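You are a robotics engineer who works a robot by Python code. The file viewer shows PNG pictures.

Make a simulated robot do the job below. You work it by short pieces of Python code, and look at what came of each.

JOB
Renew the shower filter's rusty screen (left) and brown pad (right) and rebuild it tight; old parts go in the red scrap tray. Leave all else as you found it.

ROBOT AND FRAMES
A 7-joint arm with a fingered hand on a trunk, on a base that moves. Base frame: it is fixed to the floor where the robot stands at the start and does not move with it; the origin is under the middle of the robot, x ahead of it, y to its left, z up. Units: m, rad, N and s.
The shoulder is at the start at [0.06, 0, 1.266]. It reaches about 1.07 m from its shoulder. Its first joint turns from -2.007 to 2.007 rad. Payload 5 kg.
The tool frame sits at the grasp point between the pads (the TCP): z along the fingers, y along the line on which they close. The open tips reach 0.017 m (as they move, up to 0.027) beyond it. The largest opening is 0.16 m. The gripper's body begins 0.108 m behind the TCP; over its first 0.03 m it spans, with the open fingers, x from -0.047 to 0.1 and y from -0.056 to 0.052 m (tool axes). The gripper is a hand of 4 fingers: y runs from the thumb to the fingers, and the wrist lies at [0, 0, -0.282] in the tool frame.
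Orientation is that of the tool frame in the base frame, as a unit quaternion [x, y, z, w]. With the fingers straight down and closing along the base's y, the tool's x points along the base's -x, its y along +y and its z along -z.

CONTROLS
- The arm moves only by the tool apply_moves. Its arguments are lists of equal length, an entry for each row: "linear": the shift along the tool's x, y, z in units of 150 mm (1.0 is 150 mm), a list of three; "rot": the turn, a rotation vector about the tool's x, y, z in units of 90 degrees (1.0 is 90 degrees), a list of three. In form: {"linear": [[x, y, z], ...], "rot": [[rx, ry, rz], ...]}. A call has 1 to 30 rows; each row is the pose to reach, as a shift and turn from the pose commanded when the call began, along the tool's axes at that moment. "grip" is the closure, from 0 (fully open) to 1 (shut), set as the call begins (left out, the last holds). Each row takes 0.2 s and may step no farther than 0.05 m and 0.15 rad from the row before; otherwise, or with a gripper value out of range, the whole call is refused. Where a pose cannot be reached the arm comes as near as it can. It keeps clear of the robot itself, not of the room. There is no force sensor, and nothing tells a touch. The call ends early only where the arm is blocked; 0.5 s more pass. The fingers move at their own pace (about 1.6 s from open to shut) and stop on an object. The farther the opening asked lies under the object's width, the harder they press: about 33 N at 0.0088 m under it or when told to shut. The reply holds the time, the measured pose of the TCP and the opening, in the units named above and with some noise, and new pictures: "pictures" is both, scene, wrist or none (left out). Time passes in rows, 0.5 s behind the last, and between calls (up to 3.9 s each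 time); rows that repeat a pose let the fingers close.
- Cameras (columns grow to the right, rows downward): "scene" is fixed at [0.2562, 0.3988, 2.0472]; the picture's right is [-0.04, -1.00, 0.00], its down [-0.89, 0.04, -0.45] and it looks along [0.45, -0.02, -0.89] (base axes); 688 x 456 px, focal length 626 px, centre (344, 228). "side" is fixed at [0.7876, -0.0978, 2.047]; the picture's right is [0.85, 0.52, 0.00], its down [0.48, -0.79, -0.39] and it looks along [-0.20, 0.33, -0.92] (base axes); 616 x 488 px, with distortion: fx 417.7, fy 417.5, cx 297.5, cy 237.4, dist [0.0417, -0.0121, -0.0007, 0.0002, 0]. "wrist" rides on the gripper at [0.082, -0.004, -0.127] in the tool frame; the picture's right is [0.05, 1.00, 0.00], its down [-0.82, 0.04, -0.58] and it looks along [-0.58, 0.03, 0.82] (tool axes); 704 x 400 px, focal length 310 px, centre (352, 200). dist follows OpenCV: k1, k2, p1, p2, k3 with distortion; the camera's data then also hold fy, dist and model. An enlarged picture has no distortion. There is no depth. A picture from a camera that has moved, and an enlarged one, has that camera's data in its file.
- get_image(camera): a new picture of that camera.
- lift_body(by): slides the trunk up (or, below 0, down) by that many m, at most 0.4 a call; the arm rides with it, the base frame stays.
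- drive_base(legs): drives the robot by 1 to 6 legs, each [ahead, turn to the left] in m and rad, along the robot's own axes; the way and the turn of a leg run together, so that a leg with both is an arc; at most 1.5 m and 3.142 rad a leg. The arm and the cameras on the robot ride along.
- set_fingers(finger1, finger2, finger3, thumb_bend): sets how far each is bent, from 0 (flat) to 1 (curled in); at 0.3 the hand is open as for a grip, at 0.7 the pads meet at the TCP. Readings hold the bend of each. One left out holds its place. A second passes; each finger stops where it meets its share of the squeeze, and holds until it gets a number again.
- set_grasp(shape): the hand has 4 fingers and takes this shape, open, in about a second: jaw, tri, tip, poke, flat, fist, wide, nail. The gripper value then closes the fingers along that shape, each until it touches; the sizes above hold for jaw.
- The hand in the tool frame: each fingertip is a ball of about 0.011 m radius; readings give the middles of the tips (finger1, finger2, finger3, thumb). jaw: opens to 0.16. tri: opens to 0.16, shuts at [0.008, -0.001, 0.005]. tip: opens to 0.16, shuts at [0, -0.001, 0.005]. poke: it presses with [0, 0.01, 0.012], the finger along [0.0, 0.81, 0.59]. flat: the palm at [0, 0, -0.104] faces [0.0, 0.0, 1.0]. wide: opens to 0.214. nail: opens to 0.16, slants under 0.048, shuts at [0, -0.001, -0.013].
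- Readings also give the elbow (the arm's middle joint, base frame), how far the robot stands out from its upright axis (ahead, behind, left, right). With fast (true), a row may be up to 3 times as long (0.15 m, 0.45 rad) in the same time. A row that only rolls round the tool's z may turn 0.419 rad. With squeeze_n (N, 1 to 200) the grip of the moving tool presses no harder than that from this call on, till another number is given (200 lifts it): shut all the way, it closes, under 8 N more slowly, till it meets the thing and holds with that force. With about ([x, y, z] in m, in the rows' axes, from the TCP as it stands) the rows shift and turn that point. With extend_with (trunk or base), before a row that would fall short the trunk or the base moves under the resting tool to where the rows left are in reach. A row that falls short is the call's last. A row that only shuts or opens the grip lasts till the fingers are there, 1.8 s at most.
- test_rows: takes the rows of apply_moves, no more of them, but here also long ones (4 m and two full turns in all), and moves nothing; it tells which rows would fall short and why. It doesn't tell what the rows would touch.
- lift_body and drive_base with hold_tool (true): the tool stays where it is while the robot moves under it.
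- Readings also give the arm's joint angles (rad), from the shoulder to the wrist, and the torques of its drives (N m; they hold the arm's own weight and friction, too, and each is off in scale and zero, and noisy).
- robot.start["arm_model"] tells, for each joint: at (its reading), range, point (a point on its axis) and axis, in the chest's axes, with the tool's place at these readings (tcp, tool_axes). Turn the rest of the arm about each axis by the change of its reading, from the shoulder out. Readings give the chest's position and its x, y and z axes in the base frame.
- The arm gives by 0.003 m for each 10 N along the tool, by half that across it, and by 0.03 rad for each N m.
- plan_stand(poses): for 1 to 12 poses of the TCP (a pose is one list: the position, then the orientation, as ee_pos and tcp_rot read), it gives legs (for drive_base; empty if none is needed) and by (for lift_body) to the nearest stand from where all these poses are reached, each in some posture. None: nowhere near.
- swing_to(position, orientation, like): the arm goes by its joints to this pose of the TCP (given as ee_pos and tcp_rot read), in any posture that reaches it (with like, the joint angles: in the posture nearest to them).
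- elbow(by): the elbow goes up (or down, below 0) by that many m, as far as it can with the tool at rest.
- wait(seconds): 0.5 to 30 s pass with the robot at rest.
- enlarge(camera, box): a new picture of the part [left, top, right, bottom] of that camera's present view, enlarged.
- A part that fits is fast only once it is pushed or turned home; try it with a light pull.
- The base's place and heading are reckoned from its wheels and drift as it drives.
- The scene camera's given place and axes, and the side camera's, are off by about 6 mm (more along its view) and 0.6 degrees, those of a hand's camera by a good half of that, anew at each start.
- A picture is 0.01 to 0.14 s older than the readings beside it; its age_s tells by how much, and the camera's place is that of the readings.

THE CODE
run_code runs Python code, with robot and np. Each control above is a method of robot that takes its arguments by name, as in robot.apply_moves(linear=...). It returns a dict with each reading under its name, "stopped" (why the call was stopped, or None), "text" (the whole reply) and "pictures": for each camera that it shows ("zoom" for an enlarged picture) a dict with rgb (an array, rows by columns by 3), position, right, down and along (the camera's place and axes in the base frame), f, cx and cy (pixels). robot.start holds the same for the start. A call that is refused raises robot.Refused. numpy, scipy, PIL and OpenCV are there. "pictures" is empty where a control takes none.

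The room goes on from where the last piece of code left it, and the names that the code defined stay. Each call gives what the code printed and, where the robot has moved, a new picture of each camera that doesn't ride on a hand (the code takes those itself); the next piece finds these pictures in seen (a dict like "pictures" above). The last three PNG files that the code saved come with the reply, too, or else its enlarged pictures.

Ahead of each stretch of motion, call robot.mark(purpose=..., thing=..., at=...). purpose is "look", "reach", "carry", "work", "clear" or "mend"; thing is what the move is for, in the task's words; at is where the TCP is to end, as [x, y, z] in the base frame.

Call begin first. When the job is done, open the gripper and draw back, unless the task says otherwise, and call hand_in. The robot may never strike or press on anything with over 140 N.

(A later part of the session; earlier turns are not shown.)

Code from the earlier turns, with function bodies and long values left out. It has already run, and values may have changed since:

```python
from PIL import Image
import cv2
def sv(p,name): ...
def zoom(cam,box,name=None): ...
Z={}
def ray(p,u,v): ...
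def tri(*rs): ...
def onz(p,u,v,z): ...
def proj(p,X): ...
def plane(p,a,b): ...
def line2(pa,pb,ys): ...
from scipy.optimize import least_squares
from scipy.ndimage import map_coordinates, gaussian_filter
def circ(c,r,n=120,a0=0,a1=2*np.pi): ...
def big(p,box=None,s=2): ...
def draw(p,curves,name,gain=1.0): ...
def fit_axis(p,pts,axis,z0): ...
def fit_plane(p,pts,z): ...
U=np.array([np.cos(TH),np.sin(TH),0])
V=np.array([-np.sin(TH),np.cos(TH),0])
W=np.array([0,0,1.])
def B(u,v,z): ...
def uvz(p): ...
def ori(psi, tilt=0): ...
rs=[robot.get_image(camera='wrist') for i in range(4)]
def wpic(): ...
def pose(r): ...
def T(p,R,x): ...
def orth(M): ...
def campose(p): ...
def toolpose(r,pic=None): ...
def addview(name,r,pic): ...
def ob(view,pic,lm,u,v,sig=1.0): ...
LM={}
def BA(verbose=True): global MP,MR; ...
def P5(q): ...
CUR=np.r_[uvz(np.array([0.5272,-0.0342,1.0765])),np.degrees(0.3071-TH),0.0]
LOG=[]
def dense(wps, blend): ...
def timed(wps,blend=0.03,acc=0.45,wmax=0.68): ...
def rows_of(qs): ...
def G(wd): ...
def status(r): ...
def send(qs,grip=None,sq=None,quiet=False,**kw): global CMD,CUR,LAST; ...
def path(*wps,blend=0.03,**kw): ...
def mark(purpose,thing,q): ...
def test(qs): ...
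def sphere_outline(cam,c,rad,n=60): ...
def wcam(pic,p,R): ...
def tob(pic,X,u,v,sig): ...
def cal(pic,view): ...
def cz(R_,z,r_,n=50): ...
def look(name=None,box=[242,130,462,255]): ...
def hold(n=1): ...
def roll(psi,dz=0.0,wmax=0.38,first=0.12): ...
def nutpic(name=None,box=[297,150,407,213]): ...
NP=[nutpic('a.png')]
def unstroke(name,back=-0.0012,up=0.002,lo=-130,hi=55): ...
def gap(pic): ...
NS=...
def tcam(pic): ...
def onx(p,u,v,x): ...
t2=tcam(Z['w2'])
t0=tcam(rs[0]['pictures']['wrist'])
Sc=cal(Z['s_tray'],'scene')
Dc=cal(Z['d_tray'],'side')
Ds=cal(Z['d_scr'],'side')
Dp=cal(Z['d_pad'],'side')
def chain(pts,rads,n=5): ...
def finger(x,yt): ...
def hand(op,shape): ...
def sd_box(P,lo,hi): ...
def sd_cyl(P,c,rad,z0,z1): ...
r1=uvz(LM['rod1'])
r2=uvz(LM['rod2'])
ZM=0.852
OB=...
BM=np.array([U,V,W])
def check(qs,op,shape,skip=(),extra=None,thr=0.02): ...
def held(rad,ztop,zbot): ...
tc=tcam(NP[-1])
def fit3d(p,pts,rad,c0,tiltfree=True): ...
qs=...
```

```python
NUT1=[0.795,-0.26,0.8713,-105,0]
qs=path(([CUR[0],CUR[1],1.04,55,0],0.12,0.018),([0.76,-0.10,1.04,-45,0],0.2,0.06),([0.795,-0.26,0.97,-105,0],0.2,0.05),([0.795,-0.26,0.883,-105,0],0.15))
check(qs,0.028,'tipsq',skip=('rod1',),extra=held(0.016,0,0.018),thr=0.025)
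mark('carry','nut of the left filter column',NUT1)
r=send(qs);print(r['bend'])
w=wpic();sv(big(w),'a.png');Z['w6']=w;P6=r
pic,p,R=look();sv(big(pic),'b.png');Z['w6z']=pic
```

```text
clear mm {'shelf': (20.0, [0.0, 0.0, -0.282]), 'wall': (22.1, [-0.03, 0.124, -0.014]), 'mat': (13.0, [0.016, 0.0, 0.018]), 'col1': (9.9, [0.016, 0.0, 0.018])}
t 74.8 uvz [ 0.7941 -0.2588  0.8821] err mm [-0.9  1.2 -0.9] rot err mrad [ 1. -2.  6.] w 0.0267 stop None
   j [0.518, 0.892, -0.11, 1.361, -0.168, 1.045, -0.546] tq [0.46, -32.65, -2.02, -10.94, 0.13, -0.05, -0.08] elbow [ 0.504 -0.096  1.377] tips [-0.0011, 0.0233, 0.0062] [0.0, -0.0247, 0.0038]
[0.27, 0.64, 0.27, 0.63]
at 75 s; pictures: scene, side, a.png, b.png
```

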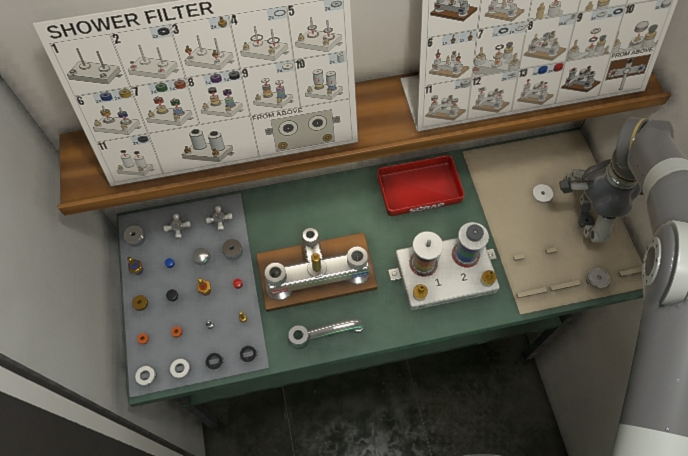

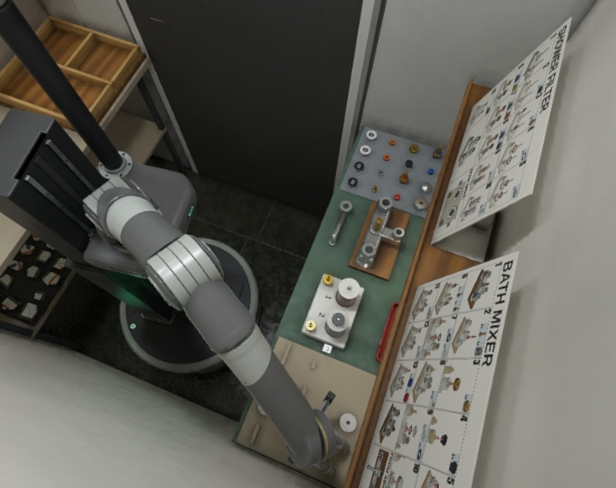

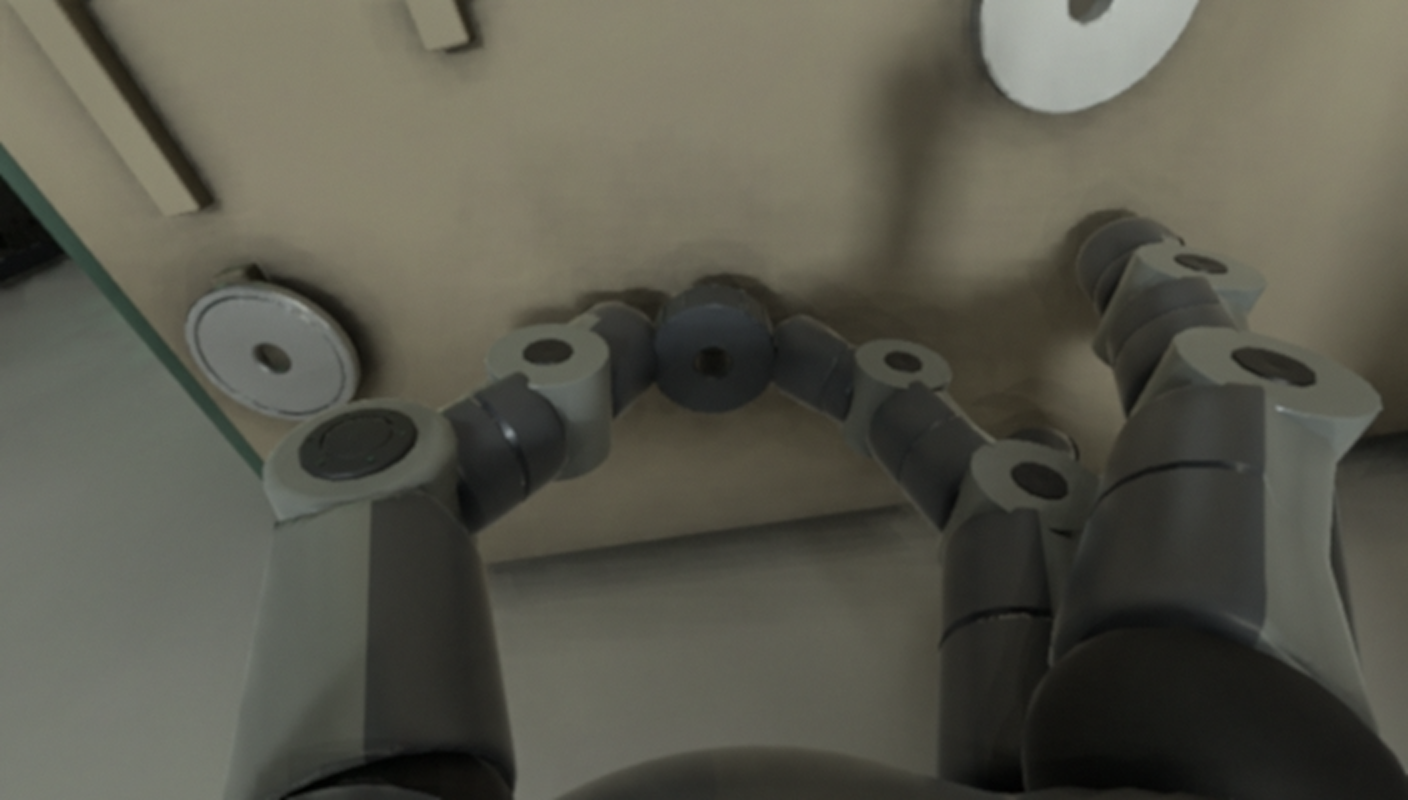

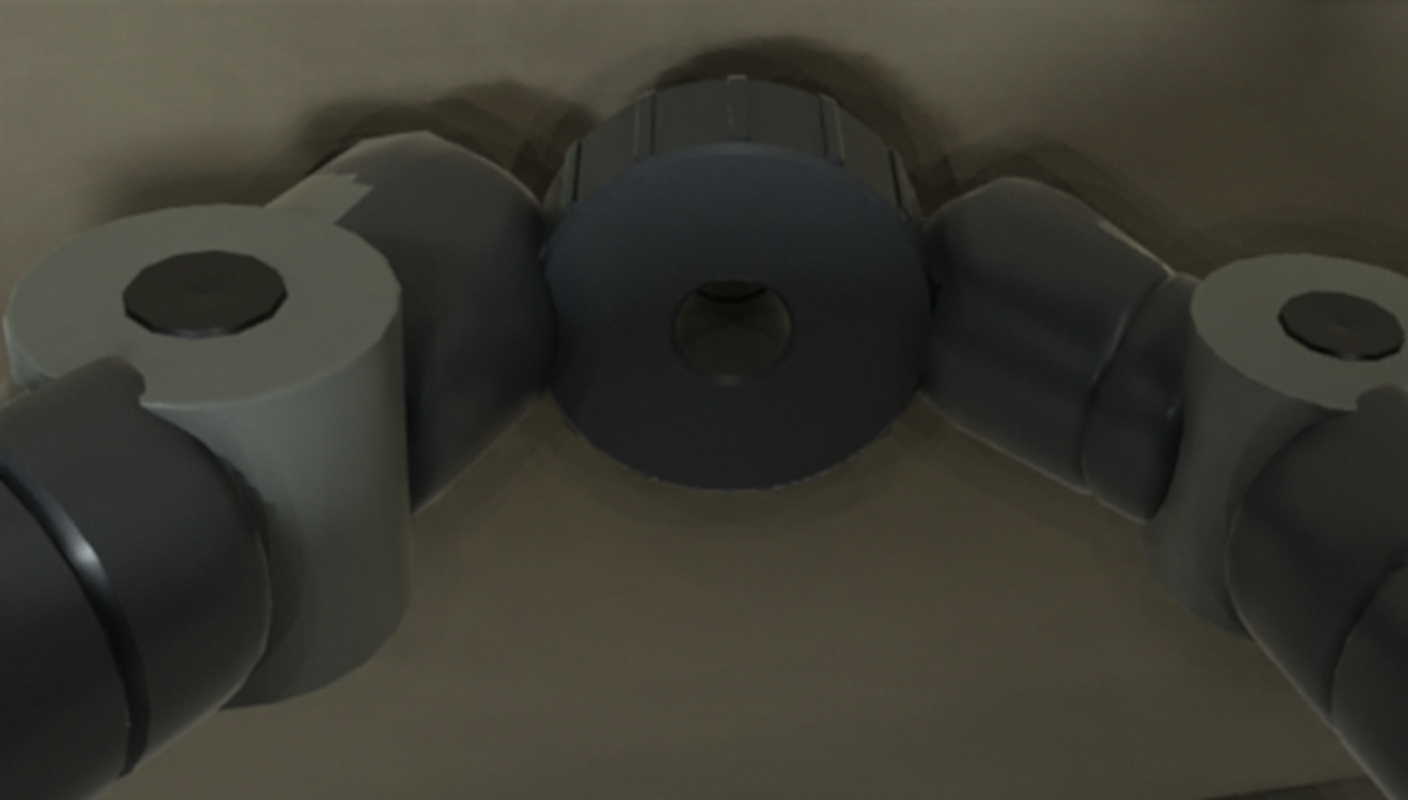

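```python
Z['w6s']=zoom('wrist',[80,120,210,220],'a.png')
Z['s_slv']=zoom('scene',[395,218,465,288],'b.png')
Z['d_slv']=zoom('side',[320,268,380,318],'c.png')
addview('w6',P6,Z['w6']);bw=big(Z['w6'])
ob('w6',bw,'scr',272,357.5,1.5);ob('w6',bw,'pad',1090,3,4)
BA();
```

```text
cost 25.15796593349866 n 80
scene [-0.0053  0.0086  0.0085  0.0059  0.0099  0.0031] side [-0.002   0.0003 -0.0016 -0.0001  0.0007  0.001 ]
mount [ 0.0008 -0.0024 -0.0031  0.0031 -0.0061 -0.0005] sd [0.0005 0.0005 0.0014 0.0013 0.0017 0.0018]
board [0.8739 0.2613 1.1576] uvz [0.9058 0.1072 1.1576] sd [0.0016 0.0012 0.0031]
inn [0.6738 0.2483 0.922 ] uvz [0.7064 0.1287 0.922 ] sd [0.0005 0.0005 0.0015]
matfl [0.635  0.0463 0.8519] uvz [ 0.6335 -0.0636  0.8519] sd [0.0007 0.0007 0.0018]
matfr [ 0.6839 -0.233   0.8516] uvz [ 0.6336 -0.3471  0.8516] sd [0.0009 0.001  0.0022]
n1 [0.6982 0.2089 0.8805] uvz [0.7237 0.0858 0.8805] sd [0.0009 0.0008 0.002 ]
n2 [0.7076 0.1558 0.8805] uvz [0.7239 0.0319 0.8805] sd [0.0007 0.0006 0.0017]
out [0.6983 0.1103 0.9219] uvz [ 0.7069 -0.0114  0.9219] sd [0.0004 0.0004 0.0015]
pad [ 0.905  -0.0448  0.8603] uvz [ 0.8838 -0.1998  0.8603] sd [0.0007 0.0006 0.0017]
rod1 [0.7412 0.2345 0.9876] uvz [0.7704 0.1036 0.9876] sd [0.0004 0.0004 0.0014]
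rod2 [0.757  0.1459 0.9874] uvz [0.7708 0.0136 0.9874] sd [0.0004 0.0004 0.0014]
scr [ 0.7026 -0.1228  0.8633] uvz [ 0.671  -0.2417  0.8633] sd [0.0006 0.0005 0.0016]
screw [0.7671 0.088  0.8546] uvz [ 0.7708 -0.0453  0.8546] sd [0.0006 0.0005 0.0017]
[]
view shifts {'w0': array([-0.1,  0.2,  0.5,  0.1, -0.4,  0.2]), 'w1': array([ 0.1, -0.1, -0.7, -0.2,  0.2, -0.2]), 'w2': array([-0.1,  0.2,  0.2, -0.1,  0. , -0.2]), 'w3': array([ 0.3, -0.5,  0.1, -0.1,  0.1,  0.1]), 'w5': array([-0.1, -0.3, -0.2, -0. ,  0. , -0. ]), 'w6': array([-0.1,  0.4, -0.1, -0. ,  0.1,  0.2])}
at 75 s; pictures: a.png, b.png, c.png
```

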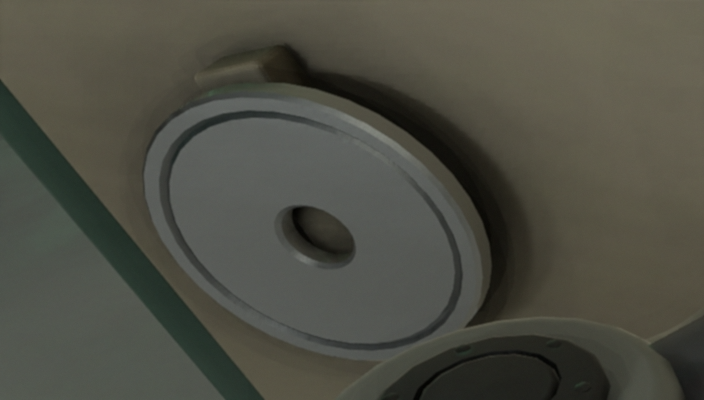

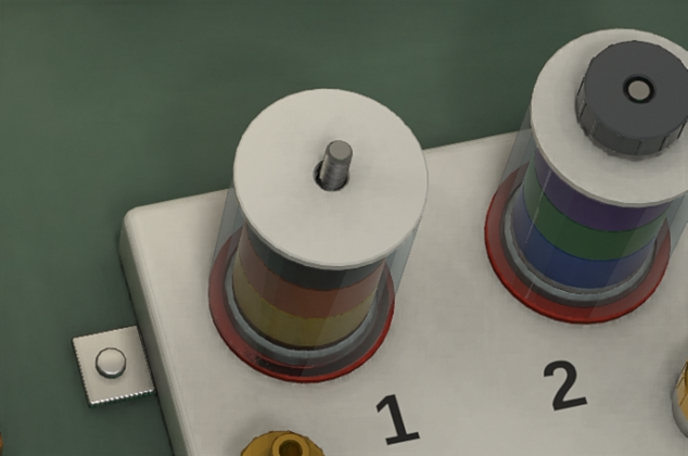

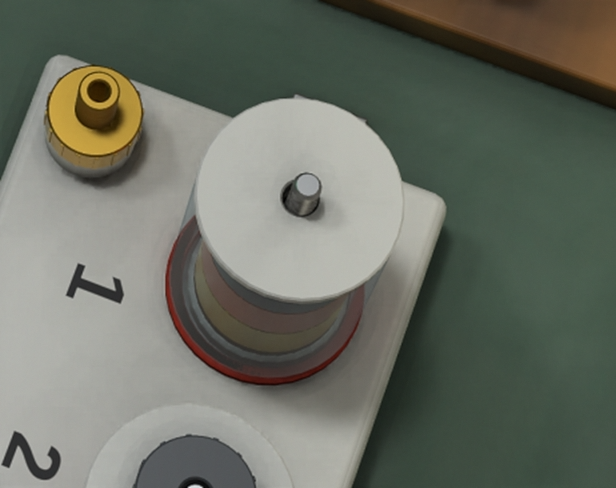

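```python
Ss=cal(Z['s_slv'],'scene');Dd=cal(Z['d_slv'],'side')
print('rod',tri(ray(Ss,338.5,151.5),ray(Dd,307.5,185)))
print('hole',tri(ray(Ss,331,175),ray(Dd,300.5,197.5)))
def edgefit(p,c,rad,ax=(0,0,1),arcs=None,pol=0,win=8,n=120,fit='xy',it=3,chan=None,show=None,gain=1.5,fixz=None):
    # fit a 3D circle (normal ax) to the picture's edges. fit: any of x,y,z,r,t ; pol=+1: brighter outside
    im=np.asarray(p['rgb']).astype(float);im=gaussian_filter(im,(1,1,0))
    t=np.linspace(0,2*np.pi,n,endpoint=False)
    def pts(x,t):
        nrm=np.array(ax,float)+np.array([x[4],x[5],0]);nrm/=np.linalg.norm(nrm)
        e1=np.cross([0,1,0],nrm);e1/=np.linalg.norm(e1);e2=np.cross(nrm,e1)
        return x[:3]+x[3]*(np.outer(np.cos(t),e1)+np.outer(np.sin(t),e2))
    x=np.r_[c,rad,0,0].astype(float);idx=[i for i,k in enumerate('xyzrtt') if k in fit]
    for k in range(it):
        uv=proj(p,pts(x,t));uv2=proj(p,pts(x,t+0.01));tg=uv2-uv;tg/=np.linalg.norm(tg,axis=1)[:,None];nm=np.stack([tg[:,1],-tg[:,0]],1)
        cen=proj(p,x[:3]);nm*=np.sign(((uv-cen)*nm).sum(1))[:,None]
        ang=np.degrees(np.arctan2(-(uv-cen)[:,1],(uv-cen)[:,0]))%360
        ok=(uv[:,0]>win+2)&(uv[:,0]<im.shape[1]-win-2)&(uv[:,1]>win+2)&(uv[:,1]<im.shape[0]-win-2)
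        if arcs: ok&=np.any([((ang-a0)%360)<=((a1-a0)%360) for a0,a1 in arcs],0)
        wv=win if k==0 else max(3,win/2);s=np.arange(-wv,wv+0.01,0.25)
        E=[]
        for i in np.nonzero(ok)[0]:
            q=uv[i]+np.outer(s,nm[i])-0.5
            pr=np.stack([map_coordinates(im[...,ch],[q[:,1],q[:,0]],order=1) for ch in range(3)],1)
            d=np.gradient(pr,axis=0);m=np.linalg.norm(d,axis=1) if pol==0 else pol*d.sum(1)
            m=gaussian_filter(m,2);E.append(uv[i]+s[np.argmax(m)]*nm[i])
        E=np.array(E);tt=t[ok];N=nm[ok]
        def res(y):
            xx=x.copy();xx[idx]=y;return ((proj(p,pts(xx,tt))-E)*N).sum(1)
        so=least_squares(res,x[idx],loss='soft_l1',f_scale=0.7,x_scale=[.001 if i<4 else .02 for i in idx]);x[idx]=so.x
    if show:
        im2=np.clip(np.asarray(p['rgb'])*gain,0,255).astype(np.uint8).copy()
        for u,v in proj(p,pts(x,t)): cv2.circle(im2,(int(u),int(v)),1,(0,255,0),-1)
        for u,v in E: cv2.circle(im2,(int(u),int(v)),0,(255,0,0),-1)
        Image.fromarray(im2).save(show)
    return x,float(np.median(np.abs(so.fun)))
xa,e=edgefit(Ss,onz(Ss,331.5,177,0.972),0.028,fit='xyr',show='a.png');print(xa,e)
xb,e=edgefit(Dd,onz(Dd,300,198,0.972),0.028,fit='xyr',show='b.png');print(xb,e)
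print(tri(ray(Ss,*proj(Ss,xa[:3])),ray(Dd,*proj(Dd,xb[:3]))))
tc=tcam(Z['w6z'])
xn,e=edgefit(tc,[0.001,0,0],0.0157,fit='xyzt',arcs=[(20,160),(215,325)],show='c.png',gain=3);print(xn,e)
bt=big(tc)
print('head bottom',fit_axis(bt,[(650,95),(700,82),(775,82),(815,93),(590,135),(880,135)],xn[:2],0.012))
```

```text
rod (array([0.7411, 0.235 , 0.9864]), [0.0001, 0.0001])
hole (array([0.7405, 0.2355, 0.9715]), [0.0001, 0.0001])
[0.7396 0.2356 0.972  0.0284 0.     0.    ] 0.5008835693519421
[0.7405 0.235  0.972  0.0284 0.     0.    ] 0.49792633595768143
(array([0.7404, 0.2354, 0.9705]), [0.0001, 0.0001])
[ 0.0022 -0.0001 -0.0012  0.0157  0.0049 -0.0066] 0.2512323423502878
head bottom (array([0.0091, 0.0158]), np.float64(0.0002132026614663097))
at 75 s; pictures: a.png, b.png, c.png
```

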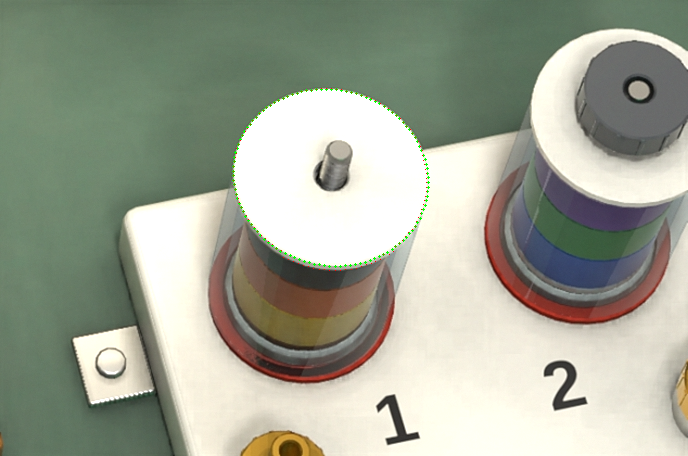

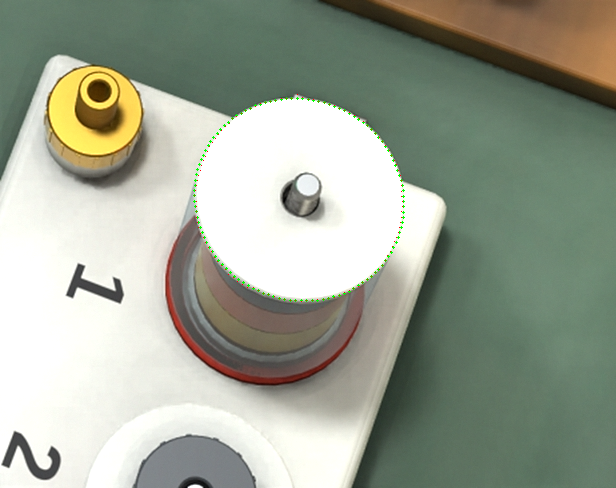

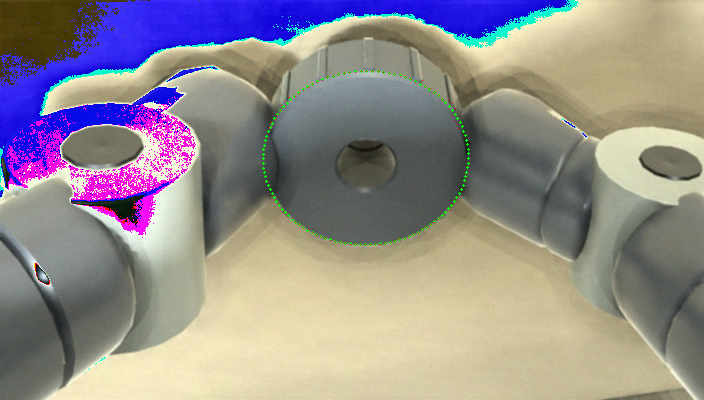

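```python
NUT1=[0.795,-0.26,0.8705,-105,0]
r=send(path((NUT1,0.05)))
SL1=[0.7700,0.1036,0.9655,-90,0]
mark('clear','nut of the left filter column',[0.795,-0.26,0.92])
r=send(hold(1),grip=G(0.046))
pic,p,R=look();Z['nut1_down']=pic;PN1=(p,R);Image.fromarray(np.clip(pic['rgb']*2.0,0,255).astype(np.uint8)).save('a.png')
qs=path(([0.795,-0.26,0.93,-105,0],0.15,0.03),([0.77,-0.10,1.04,-95,0],0.2,0.06),([0.77,0.1036,1.035,-90,0],0.2))
check(qs,0.046,'tip')
mark('reach','sleeve of the left filter column',SL1)
r=send(qs)
r=robot.set_grasp(shape='jaw');LAST=r;status(r)
w=wpic();sv(w,'b.png')
```

```text
t 75.4 uvz [ 0.795  -0.2608  0.8722] err mm [ 0.  -0.8  1.7] rot err mrad [ 1. -2.  6.] w 0.0271 stop None
   j [0.52, 0.909, -0.108, 1.354, -0.162, 1.031, -0.543] tq [-0.25, -27.67, -1.49, -9.4, 0.1, -0.2, -0.02] elbow [ 0.508 -0.098  1.373] tips [-0.0011, 0.0233, 0.0062] [0.0003, -0.0245, 0.0028]
t 76.9 uvz [ 0.7954 -0.2585  0.8722] err mm [0.4 1.5 1.7] rot err mrad [-1. -3.  6.] w 0.0488 stop None
   j [0.52, 0.909, -0.108, 1.353, -0.164, 1.033, -0.543] tq [-0.52, -28.5, -1.72, -9.33, 0.24, -0.42, -0.01] elbow [ 0.51  -0.099  1.372] tips [0.0004, 0.0336, 0.0065] [-0.0005, -0.0358, 0.0037]
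clear mm {'shelf': (20.0, [0.0, 0.0, -0.282]), 'mat': (1.5, [0.0, 0.034, 0.006])}
t 80.2 uvz [0.769  0.1044 1.0338] err mm [-1.   0.8 -1.2] rot err mrad [0. 0. 1.] w 0.0457 stop None
   j [-0.003, 0.485, -0.007, 1.639, -0.321, 1.194, -0.201] tq [-0.11, -26.07, -0.72, -11.48, 0.14, -0.16, -0.1] elbow [0.417 0.059 1.488] tips [0.0001, 0.0343, 0.0072] [-0.0005, -0.0358, 0.0037]
t 81.1 uvz [0.7691 0.1042 1.0337] err mm [-0.9  0.6 -1.3] rot err mrad [2. 1. 1.] w 0.1598 stop None
   j [-0.002, 0.485, -0.007, 1.639, -0.319, 1.194, -0.202] tq [-0.29, -25.86, -0.72, -11.87, 0.0, 0.01, -0.03] elbow [0.414 0.057 1.488] tips [-0.0002, 0.0892, 0.0066] [-0.0003, -0.0893, 0.0066]
at 81 s; pictures: scene, side, a.png, b.png
```

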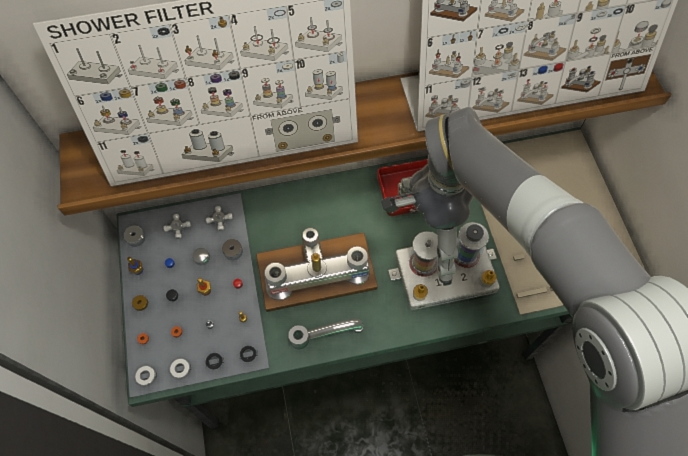

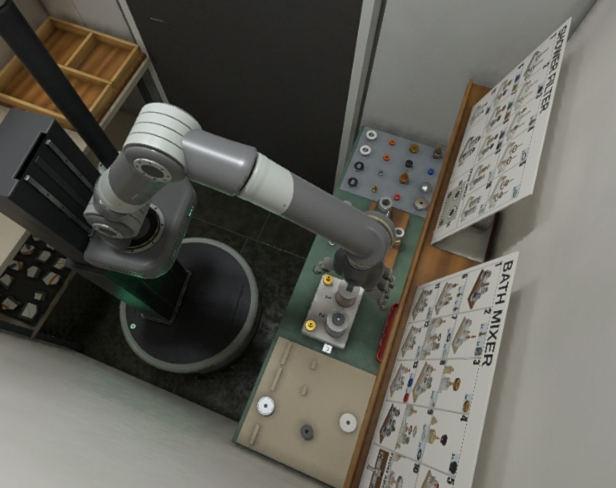

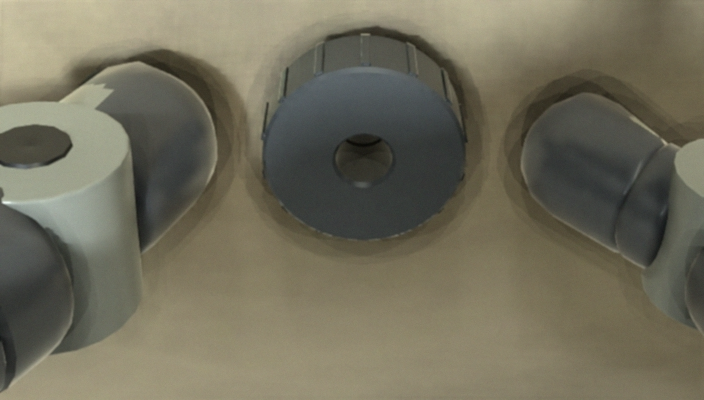

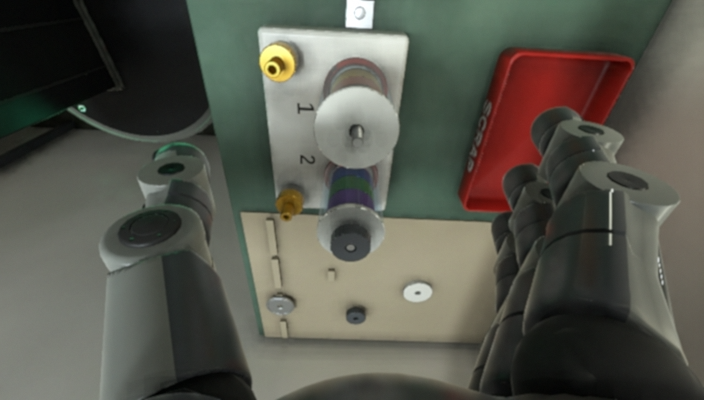

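```python
Z['w7a']=zoom('wrist',[235,35,455,160],'a.png')
Z['w7b']=zoom('wrist',[230,185,490,333],'b.png');P7=LAST
```

```text
at 81 s; pictures: a.png, b.png
```

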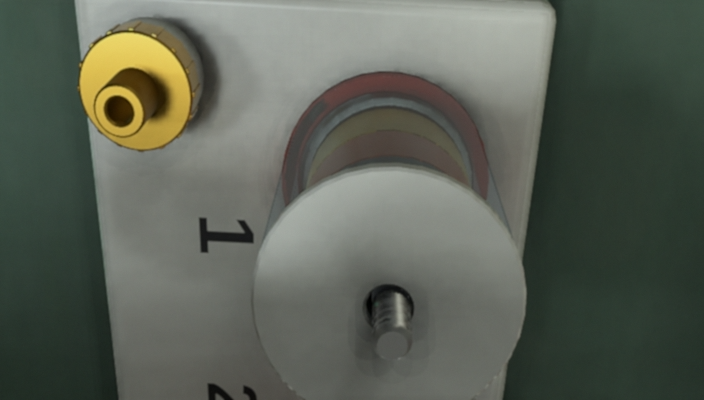

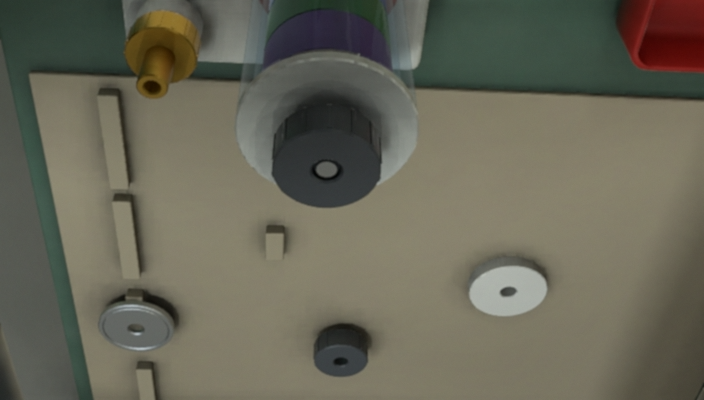

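```python
addview('w7',P7,Z['w7a'])
ob('w7',Z['w7a'],'rod1',393,345);ob('w7',Z['w7a'],'inn',119,110.5)
for lm,uv in dict(rod2=(326.5,169),out=(152,86),scr=(136,328.5),pad=(508.5,291.5),matfl=(30,73)).items(): ob('w7',Z['w7b'],lm,*uv)
ob('scene',Z['s_slv'],'rod1',338.5,151.5,1.5);ob('side',Z['d_slv'],'rod1',307.5,185,1.5)
BA();r1=uvz(LM['rod1']);r2=uvz(LM['rod2'])
print(np.array([np.r_[uvz(np.array(r_['ee_pos']))-c_[:3],c_[3]] for c_,r_ in LOG])*[1000,1000,1000,1])
SL1=[0.7703,0.1036,0.9655,-90,0]
qs=path((SL1,0.09));check(qs,0.075,'jaw')
r=send(qs,grip=G(0.074))
r=send(hold(1),grip=1.0,sq=12);print(r['fingertips'],r['bend'])
w=wpic();sv(big(w),'a.png');Z['sl_grip']=w
```

```text
cost 30.867334266504 n 98
scene [-0.0048  0.0077  0.0091  0.0067  0.0104  0.0031] side [-0.0021  0.0005 -0.0018 -0.0002  0.0007  0.0012]
mount [ 0.0008 -0.0024 -0.003   0.0029 -0.0066 -0.0009] sd [0.0005 0.0004 0.0014 0.0012 0.0015 0.0017]
board [0.8737 0.2612 1.1581] uvz [0.9056 0.1071 1.1581] sd [0.0016 0.0012 0.0031]
inn [0.6737 0.2482 0.922 ] uvz [0.7063 0.1287 0.922 ] sd [0.0005 0.0005 0.0015]
matfl [0.6349 0.0464 0.8518] uvz [ 0.6334 -0.0635  0.8518] sd [0.0005 0.0007 0.0017]
matfr [ 0.6838 -0.2329  0.8516] uvz [ 0.6336 -0.347   0.8516] sd [0.0009 0.001  0.0022]
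n1 [0.6981 0.209  0.8805] uvz [0.7237 0.0858 0.8805] sd [0.0009 0.0008 0.0019]
n2 [0.7076 0.1559 0.8805] uvz [0.7238 0.0319 0.8805] sd [0.0007 0.0006 0.0017]
out [0.6982 0.1104 0.9218] uvz [ 0.7068 -0.0113  0.9218] sd [0.0004 0.0004 0.0015]
pad [ 0.905  -0.0447  0.8603] uvz [ 0.8838 -0.1996  0.8603] sd [0.0006 0.0005 0.0016]
rod1 [0.7411 0.2347 0.9876] uvz [0.7704 0.1038 0.9876] sd [0.0004 0.0004 0.0014]
rod2 [0.7569 0.146  0.9873] uvz [0.7707 0.0137 0.9873] sd [0.0004 0.0004 0.0014]
scr [ 0.7026 -0.1227  0.8633] uvz [ 0.671  -0.2417  0.8633] sd [0.0005 0.0005 0.0016]
screw [0.7671 0.088  0.8546] uvz [ 0.7708 -0.0452  0.8546] sd [0.0006 0.0005 0.0017]
[]
view shifts {'w0': array([-0.1,  0.1,  0.4,  0. , -0.3,  0.1]), 'w1': array([ 0.1, -0.2, -0.8, -0.2,  0.3, -0.3]), 'w2': array([-0.2,  0.3,  0.1, -0. ,  0.1, -0.3]), 'w3': array([ 0.2, -0.4,  0.1, -0.1,  0.1,  0.2]), 'w5': array([-0.1, -0.2, -0.2, -0. ,  0. , -0. ]), 'w6': array([-0.2,  0.5, -0.1,  0. ,  0.1,  0.2]), 'w7': array([ 0.4, -0.2,  0.4, -0.1, -0.4,  0.3])}
[[   0.5729   -1.6306   -0.5    -130.    ]
 [   0.0485    1.3156   -2.1    -130.    ]
 [   1.0917   -2.0133   -0.4    -130.    ]
 [   0.4895    0.9341   -0.4      55.    ]
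 [  -0.4454   -0.9329   -1.8    -130.    ]
 [   0.7553    1.2938   -2.9      55.    ]
 [   0.9212   -0.6639   -0.2    -130.    ]
 [   1.8905    1.4002   -2.2      55.    ]
 [   1.3808    1.3876   -5.       55.    ]
 [  -1.0272    0.3867   -0.3    -130.    ]
 [   0.6693    0.8012   -3.9      55.    ]
 [   0.9258   -0.0556   -0.5    -130.    ]
 [   0.76      1.902    -4.3      55.    ]
 [   1.4231    0.4667   -1.4    -130.    ]
 [   0.8101   -0.1369   -3.9      55.    ]
 [  -0.9802    0.074    -2.2    -130.    ]
 [   0.7428    1.8035   -3.2      55.    ]
 [   0.1159   -0.6249   -1.1    -130.    ]
 [   1.1401    0.0085   -1.4      55.    ]
 [  -0.868     1.2121   -0.9    -105.    ]
 [   0.0046   -0.7674    1.7    -105.    ]
 [   0.4001    1.4983    1.7    -105.    ]
 [  -0.9926    0.8404   -1.2     -90.    ]]
clear mm {'col1': (9.0, [0.0, 0.048, 0.008])}
t 82.6 uvz [0.7692 0.1028 0.966 ] err mm [-1.1 -0.8  0.5] rot err mrad [2. 1. 1.] w 0.0861 stop None
   j [0.002, 0.576, -0.003, 1.691, -0.265, 1.021, -0.148] tq [0.39, -26.09, -0.69, -10.75, 0.07, -0.1, -0.12] elbow [0.444 0.057 1.468] tips [0.0002, 0.0492, 0.0063] [-0.0006, -0.059, 0.0048]
t 84.5 uvz [0.7694 0.1024 0.966 ] err mm [-0.9 -1.2  0.5] rot err mrad [2. 1. 1.] w 0.0441 stop None
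   j [0.002, 0.576, -0.003, 1.691, -0.265, 1.021, -0.148] tq [-0.29, -26.46, -0.12, -11.13, 0.04, -0.1, -0.06] elbow [0.444 0.057 1.468] tips [0.0002, 0.0373, 0.0066] [0.0001, -0.04, 0.0037]
[[0.0303, 0.0244, 0.0058], [0.0002, 0.0373, 0.0066], [-0.0287, 0.0237, 0.0055], [0.0001, -0.04, 0.0037]] [0.63, 0.56, 0.63, 0.57]
at 85 s; pictures: scene, side, a.png
```

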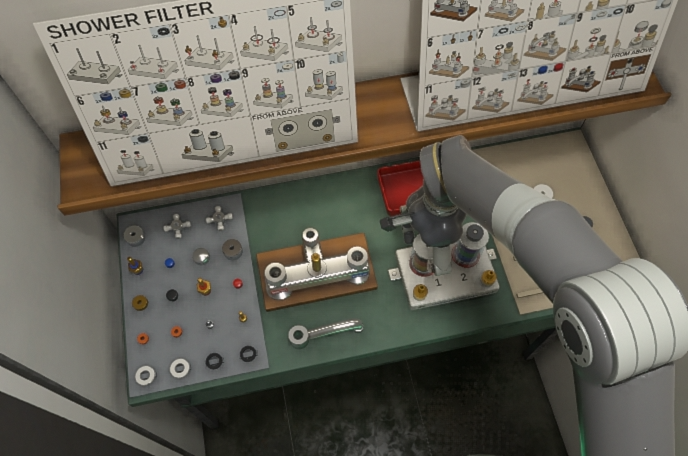

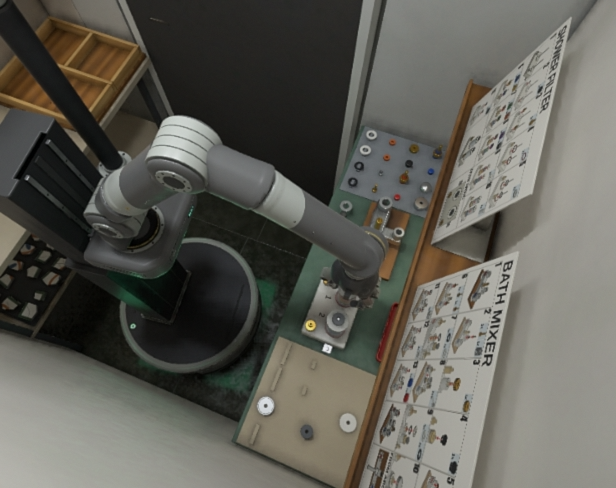

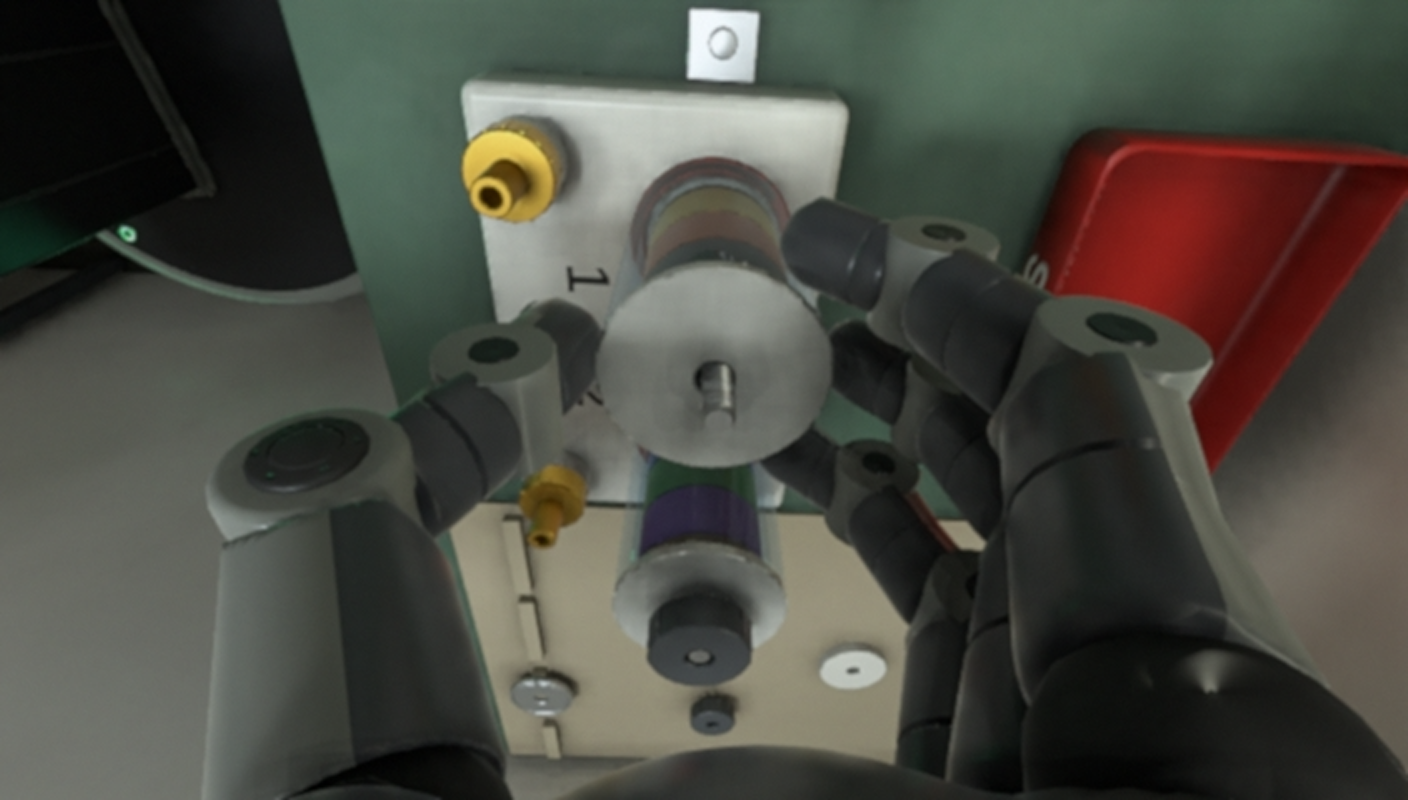

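```python
Z['sl_grip_z']=zoom('wrist',[272,115,442,245]);PSL=LAST
tc=tcam(Z['sl_grip_z']);xs_,e=edgefit(tc,[0.0,-0.001,-0.006],0.0284,fit='xyz',win=12,show='a.png');print(xs_,e)
SLM1=[0.795,-0.10,0.9345,-90,0]
qs=path(([SL1[0],SL1[1],0.985,-90,0],0.04,0.001),([SL1[0],SL1[1],1.092,-90,0],0.10,0.012),([0.775,-0.09,1.092,-90,0],0.2,0.045),([0.795,-0.10,1.0,-90,0],0.15,0.03),([0.795,-0.10,0.948,-90,0],0.1))
check(qs,0.055,'jaw',skip=('col1',),extra=held(0.0285,0,0.082));print(len(qs))
mark('carry','sleeve of the left filter column',SLM1)
r=send(qs);print(r['fingertips'])
Z['sl_h']=zoom('wrist',[242,50,462,250]);sv(big(Z['sl_h']),'b.png')
Z['s_c1']=zoom('scene',[395,215,565,290],'c.png')
```

```text
[ 0.0007  0.0003 -0.006   0.0284  0.      0.    ] 0.9950322964406138
clear mm {'mat': (14.0, [0.028, 0.0, 0.082]), 'base': (2.5, [0.028, 0.0, 0.082]), 'rs1': (13.0, [-0.0, -0.028, 0.082])}
19
t 88.7 uvz [ 0.7956 -0.0995  0.946 ] err mm [ 0.6  0.5 -2. ] rot err mrad [2. 1. 1.] w 0.0001 stop None
   j [0.316, 0.681, -0.047, 1.562, -0.241, 1.054, -0.527] tq [-0.41, -29.12, -0.9, -10.87, 0.13, 0.01, -0.09] elbow [ 0.474 -0.022  1.44 ] tips [0.0006, 0.0109, 0.0061] [0.0005, -0.0079, 0.0029]
[[0.0304, 0.0013, 0.0046], [0.0006, 0.0109, 0.0061], [-0.0302, 0.0022, 0.0038], [0.0005, -0.0079, 0.0029]]
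at 89 s; pictures: scene, side, a.png, b.png, c.png
```

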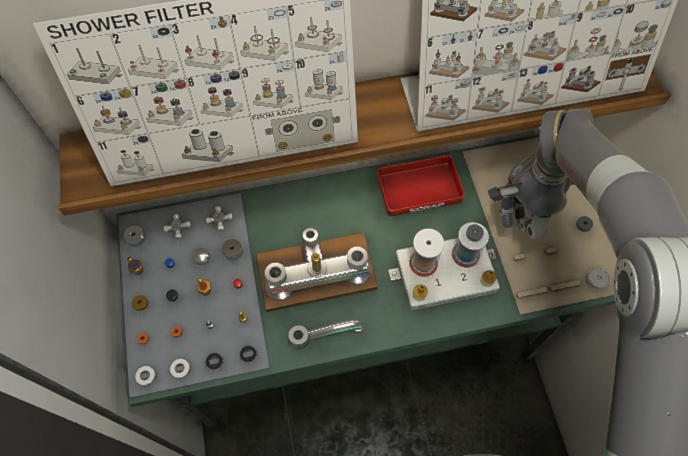

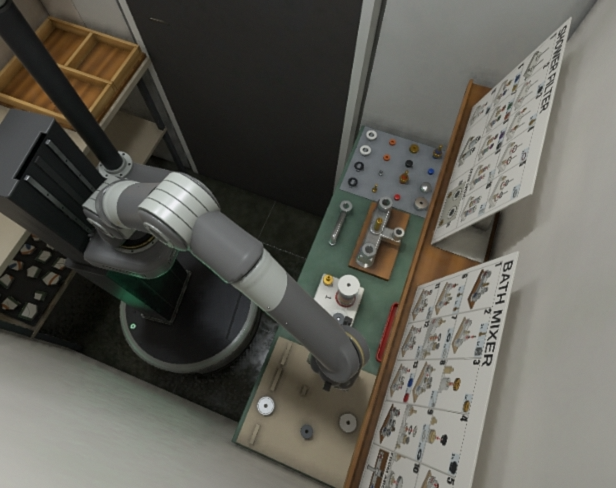

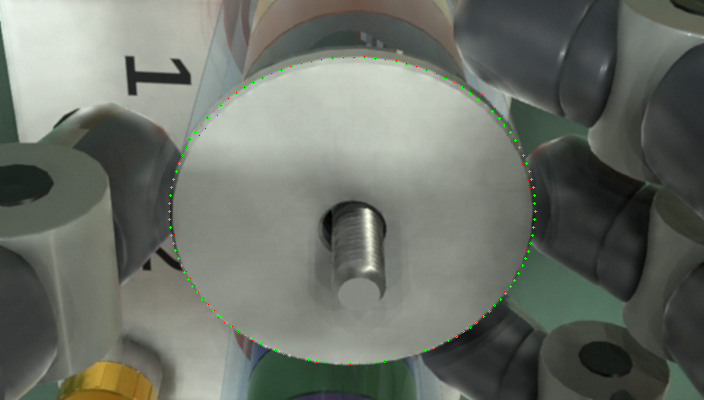

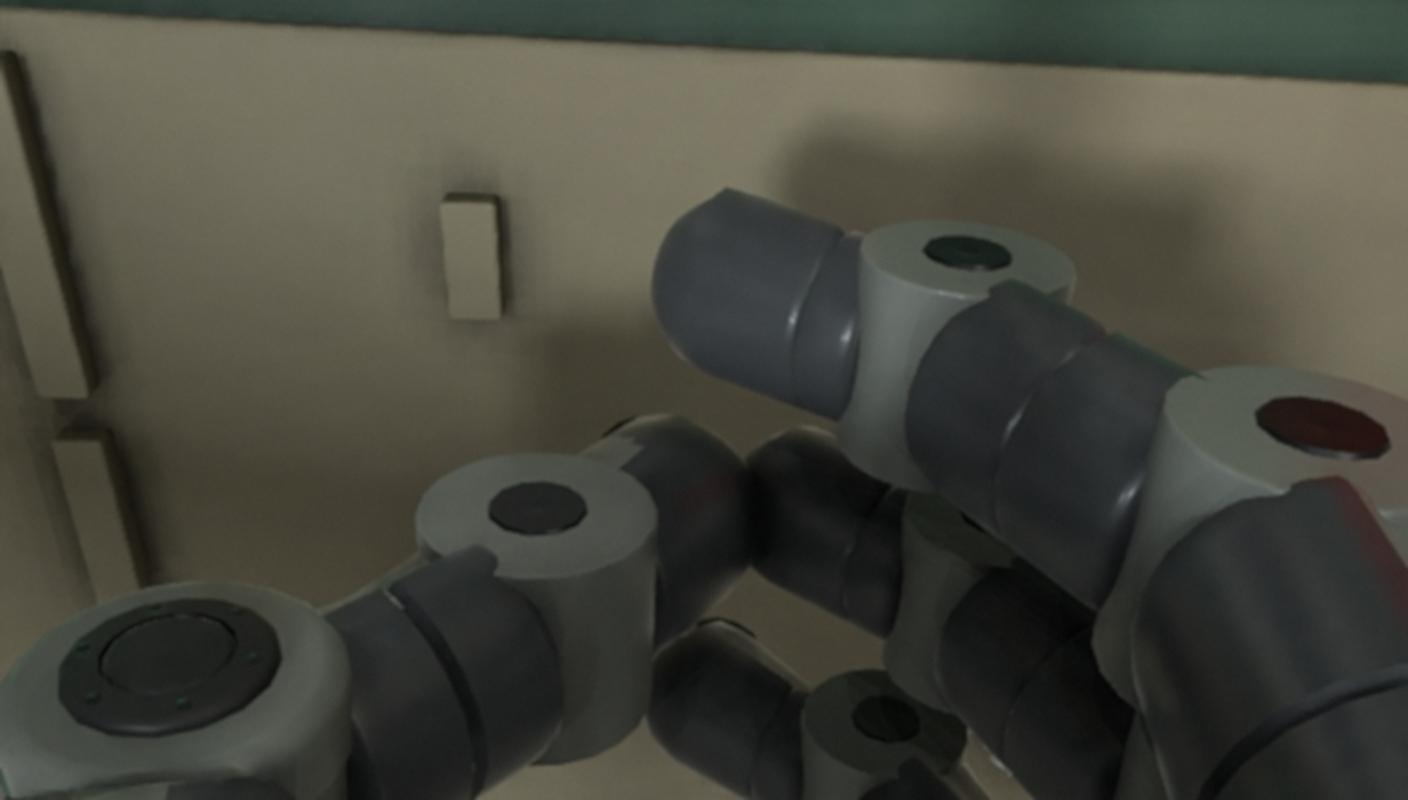

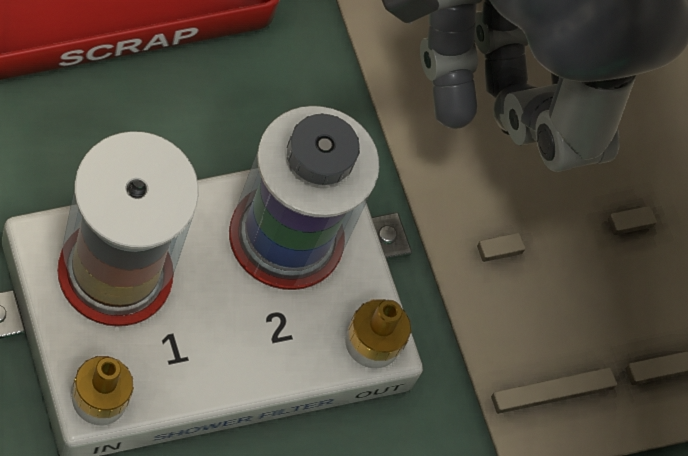

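```python
Z['s_j']=zoom('scene',[395,215,465,285],'a.png')
Z['d_j']=zoom('side',[320,266,380,316],'b.png')
Ss=cal(Z['s_j'],'scene');Dd=cal(Z['d_j'],'side')
sv(big(Z['s_j'],(150,30,500,400),2.5),'a.png');sv(big(Z['d_j'],(130,60,470,420),2.5),'b.png')
```

```text
at 89 s; pictures: a.png, b.png
```

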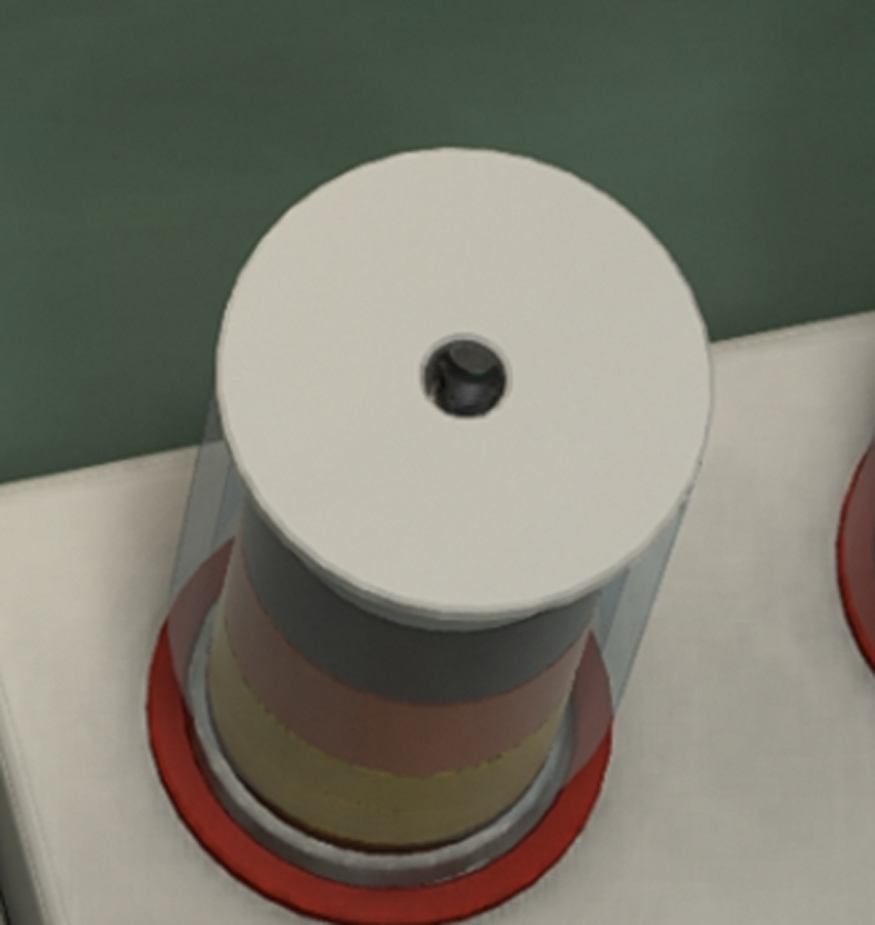

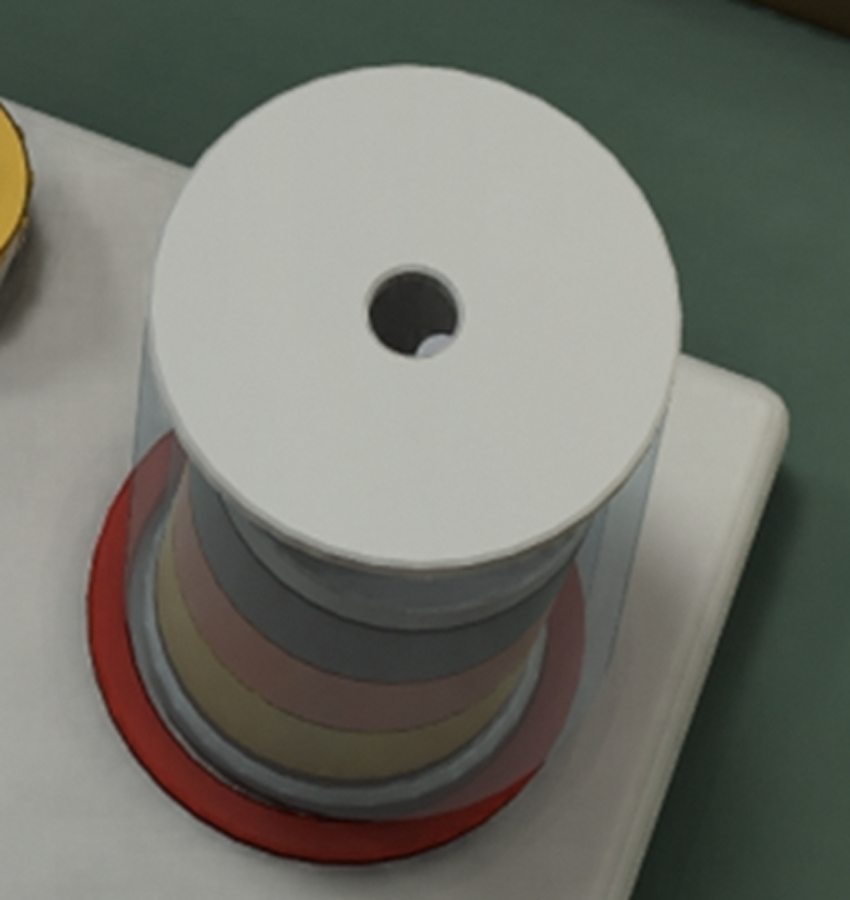

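```python
bs=big(Z['s_j'],(150,30,500,400),2.5);bd=big(Z['d_j'],(130,60,470,420),2.5)
bs=cal(bs,'scene');bd=cal(bd,'side')
c,e=tri(ray(bs,466,375.5),ray(bd,414,311));print('hole',uvz(c),e,'rod',r1)
for P_,nm in ((bs,'a.png'),(bd,'b.png')):
    x,e=edgefit(P_,c,0.0282,fit='xyrt',win=14,arcs=[(330,210)],show=nm,gain=1.4);print(uvz(x[:3]),x[3],uvz(np.array([x[4],x[5],1])),e)
# bottom rim of the sleeve
def rimres(x):
    out=[]
    nrm=np.array([x[0],x[1],1]);nrm/=np.linalg.norm(nrm);cb=c-nrm*x[2]
    for P_,pts in ((bs,[(170,628),(185,700),(575,775),(607,735),(520,820)]),(bd,[(125,620),(150,715),(400,821),(470,808),(540,768),(590,705)])):
        for u,v in pts:
            o,d=ray(P_,u,v);X=o+d*((cb-o)@nrm)/(d@nrm);out.append((np.linalg.norm(X-cb)-0.0282)*1000)
    return out
s=least_squares(rimres,[0,0,0.087],x_scale=[.01,.01,.001]);print('tilt',uvz(np.array([s.x[0],s.x[1],1])),'len',s.x[2],np.round(s.fun,1))
```

```text
hole [0.7656 0.1065 0.9918] [0.0, 0.0] rod [0.7704 0.1038 0.9876]
[0.7655 0.1069 0.9918] 0.02815394150902468 [-0.0645  0.0698  1.    ] 0.4635345670760286
[0.766  0.1061 0.9918] 0.02825193710714075 [-0.0282  0.0094  1.    ] 0.69493543056237
tilt [-0.0722  0.0478  1.    ] len 0.09096046059268806 [ 0.1  0.  -0.4 -0.  -0.2 -0.2  1.2 -0.5 -0.1  0.2  0.2]
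at 89 s; pictures: a.png, b.png
```

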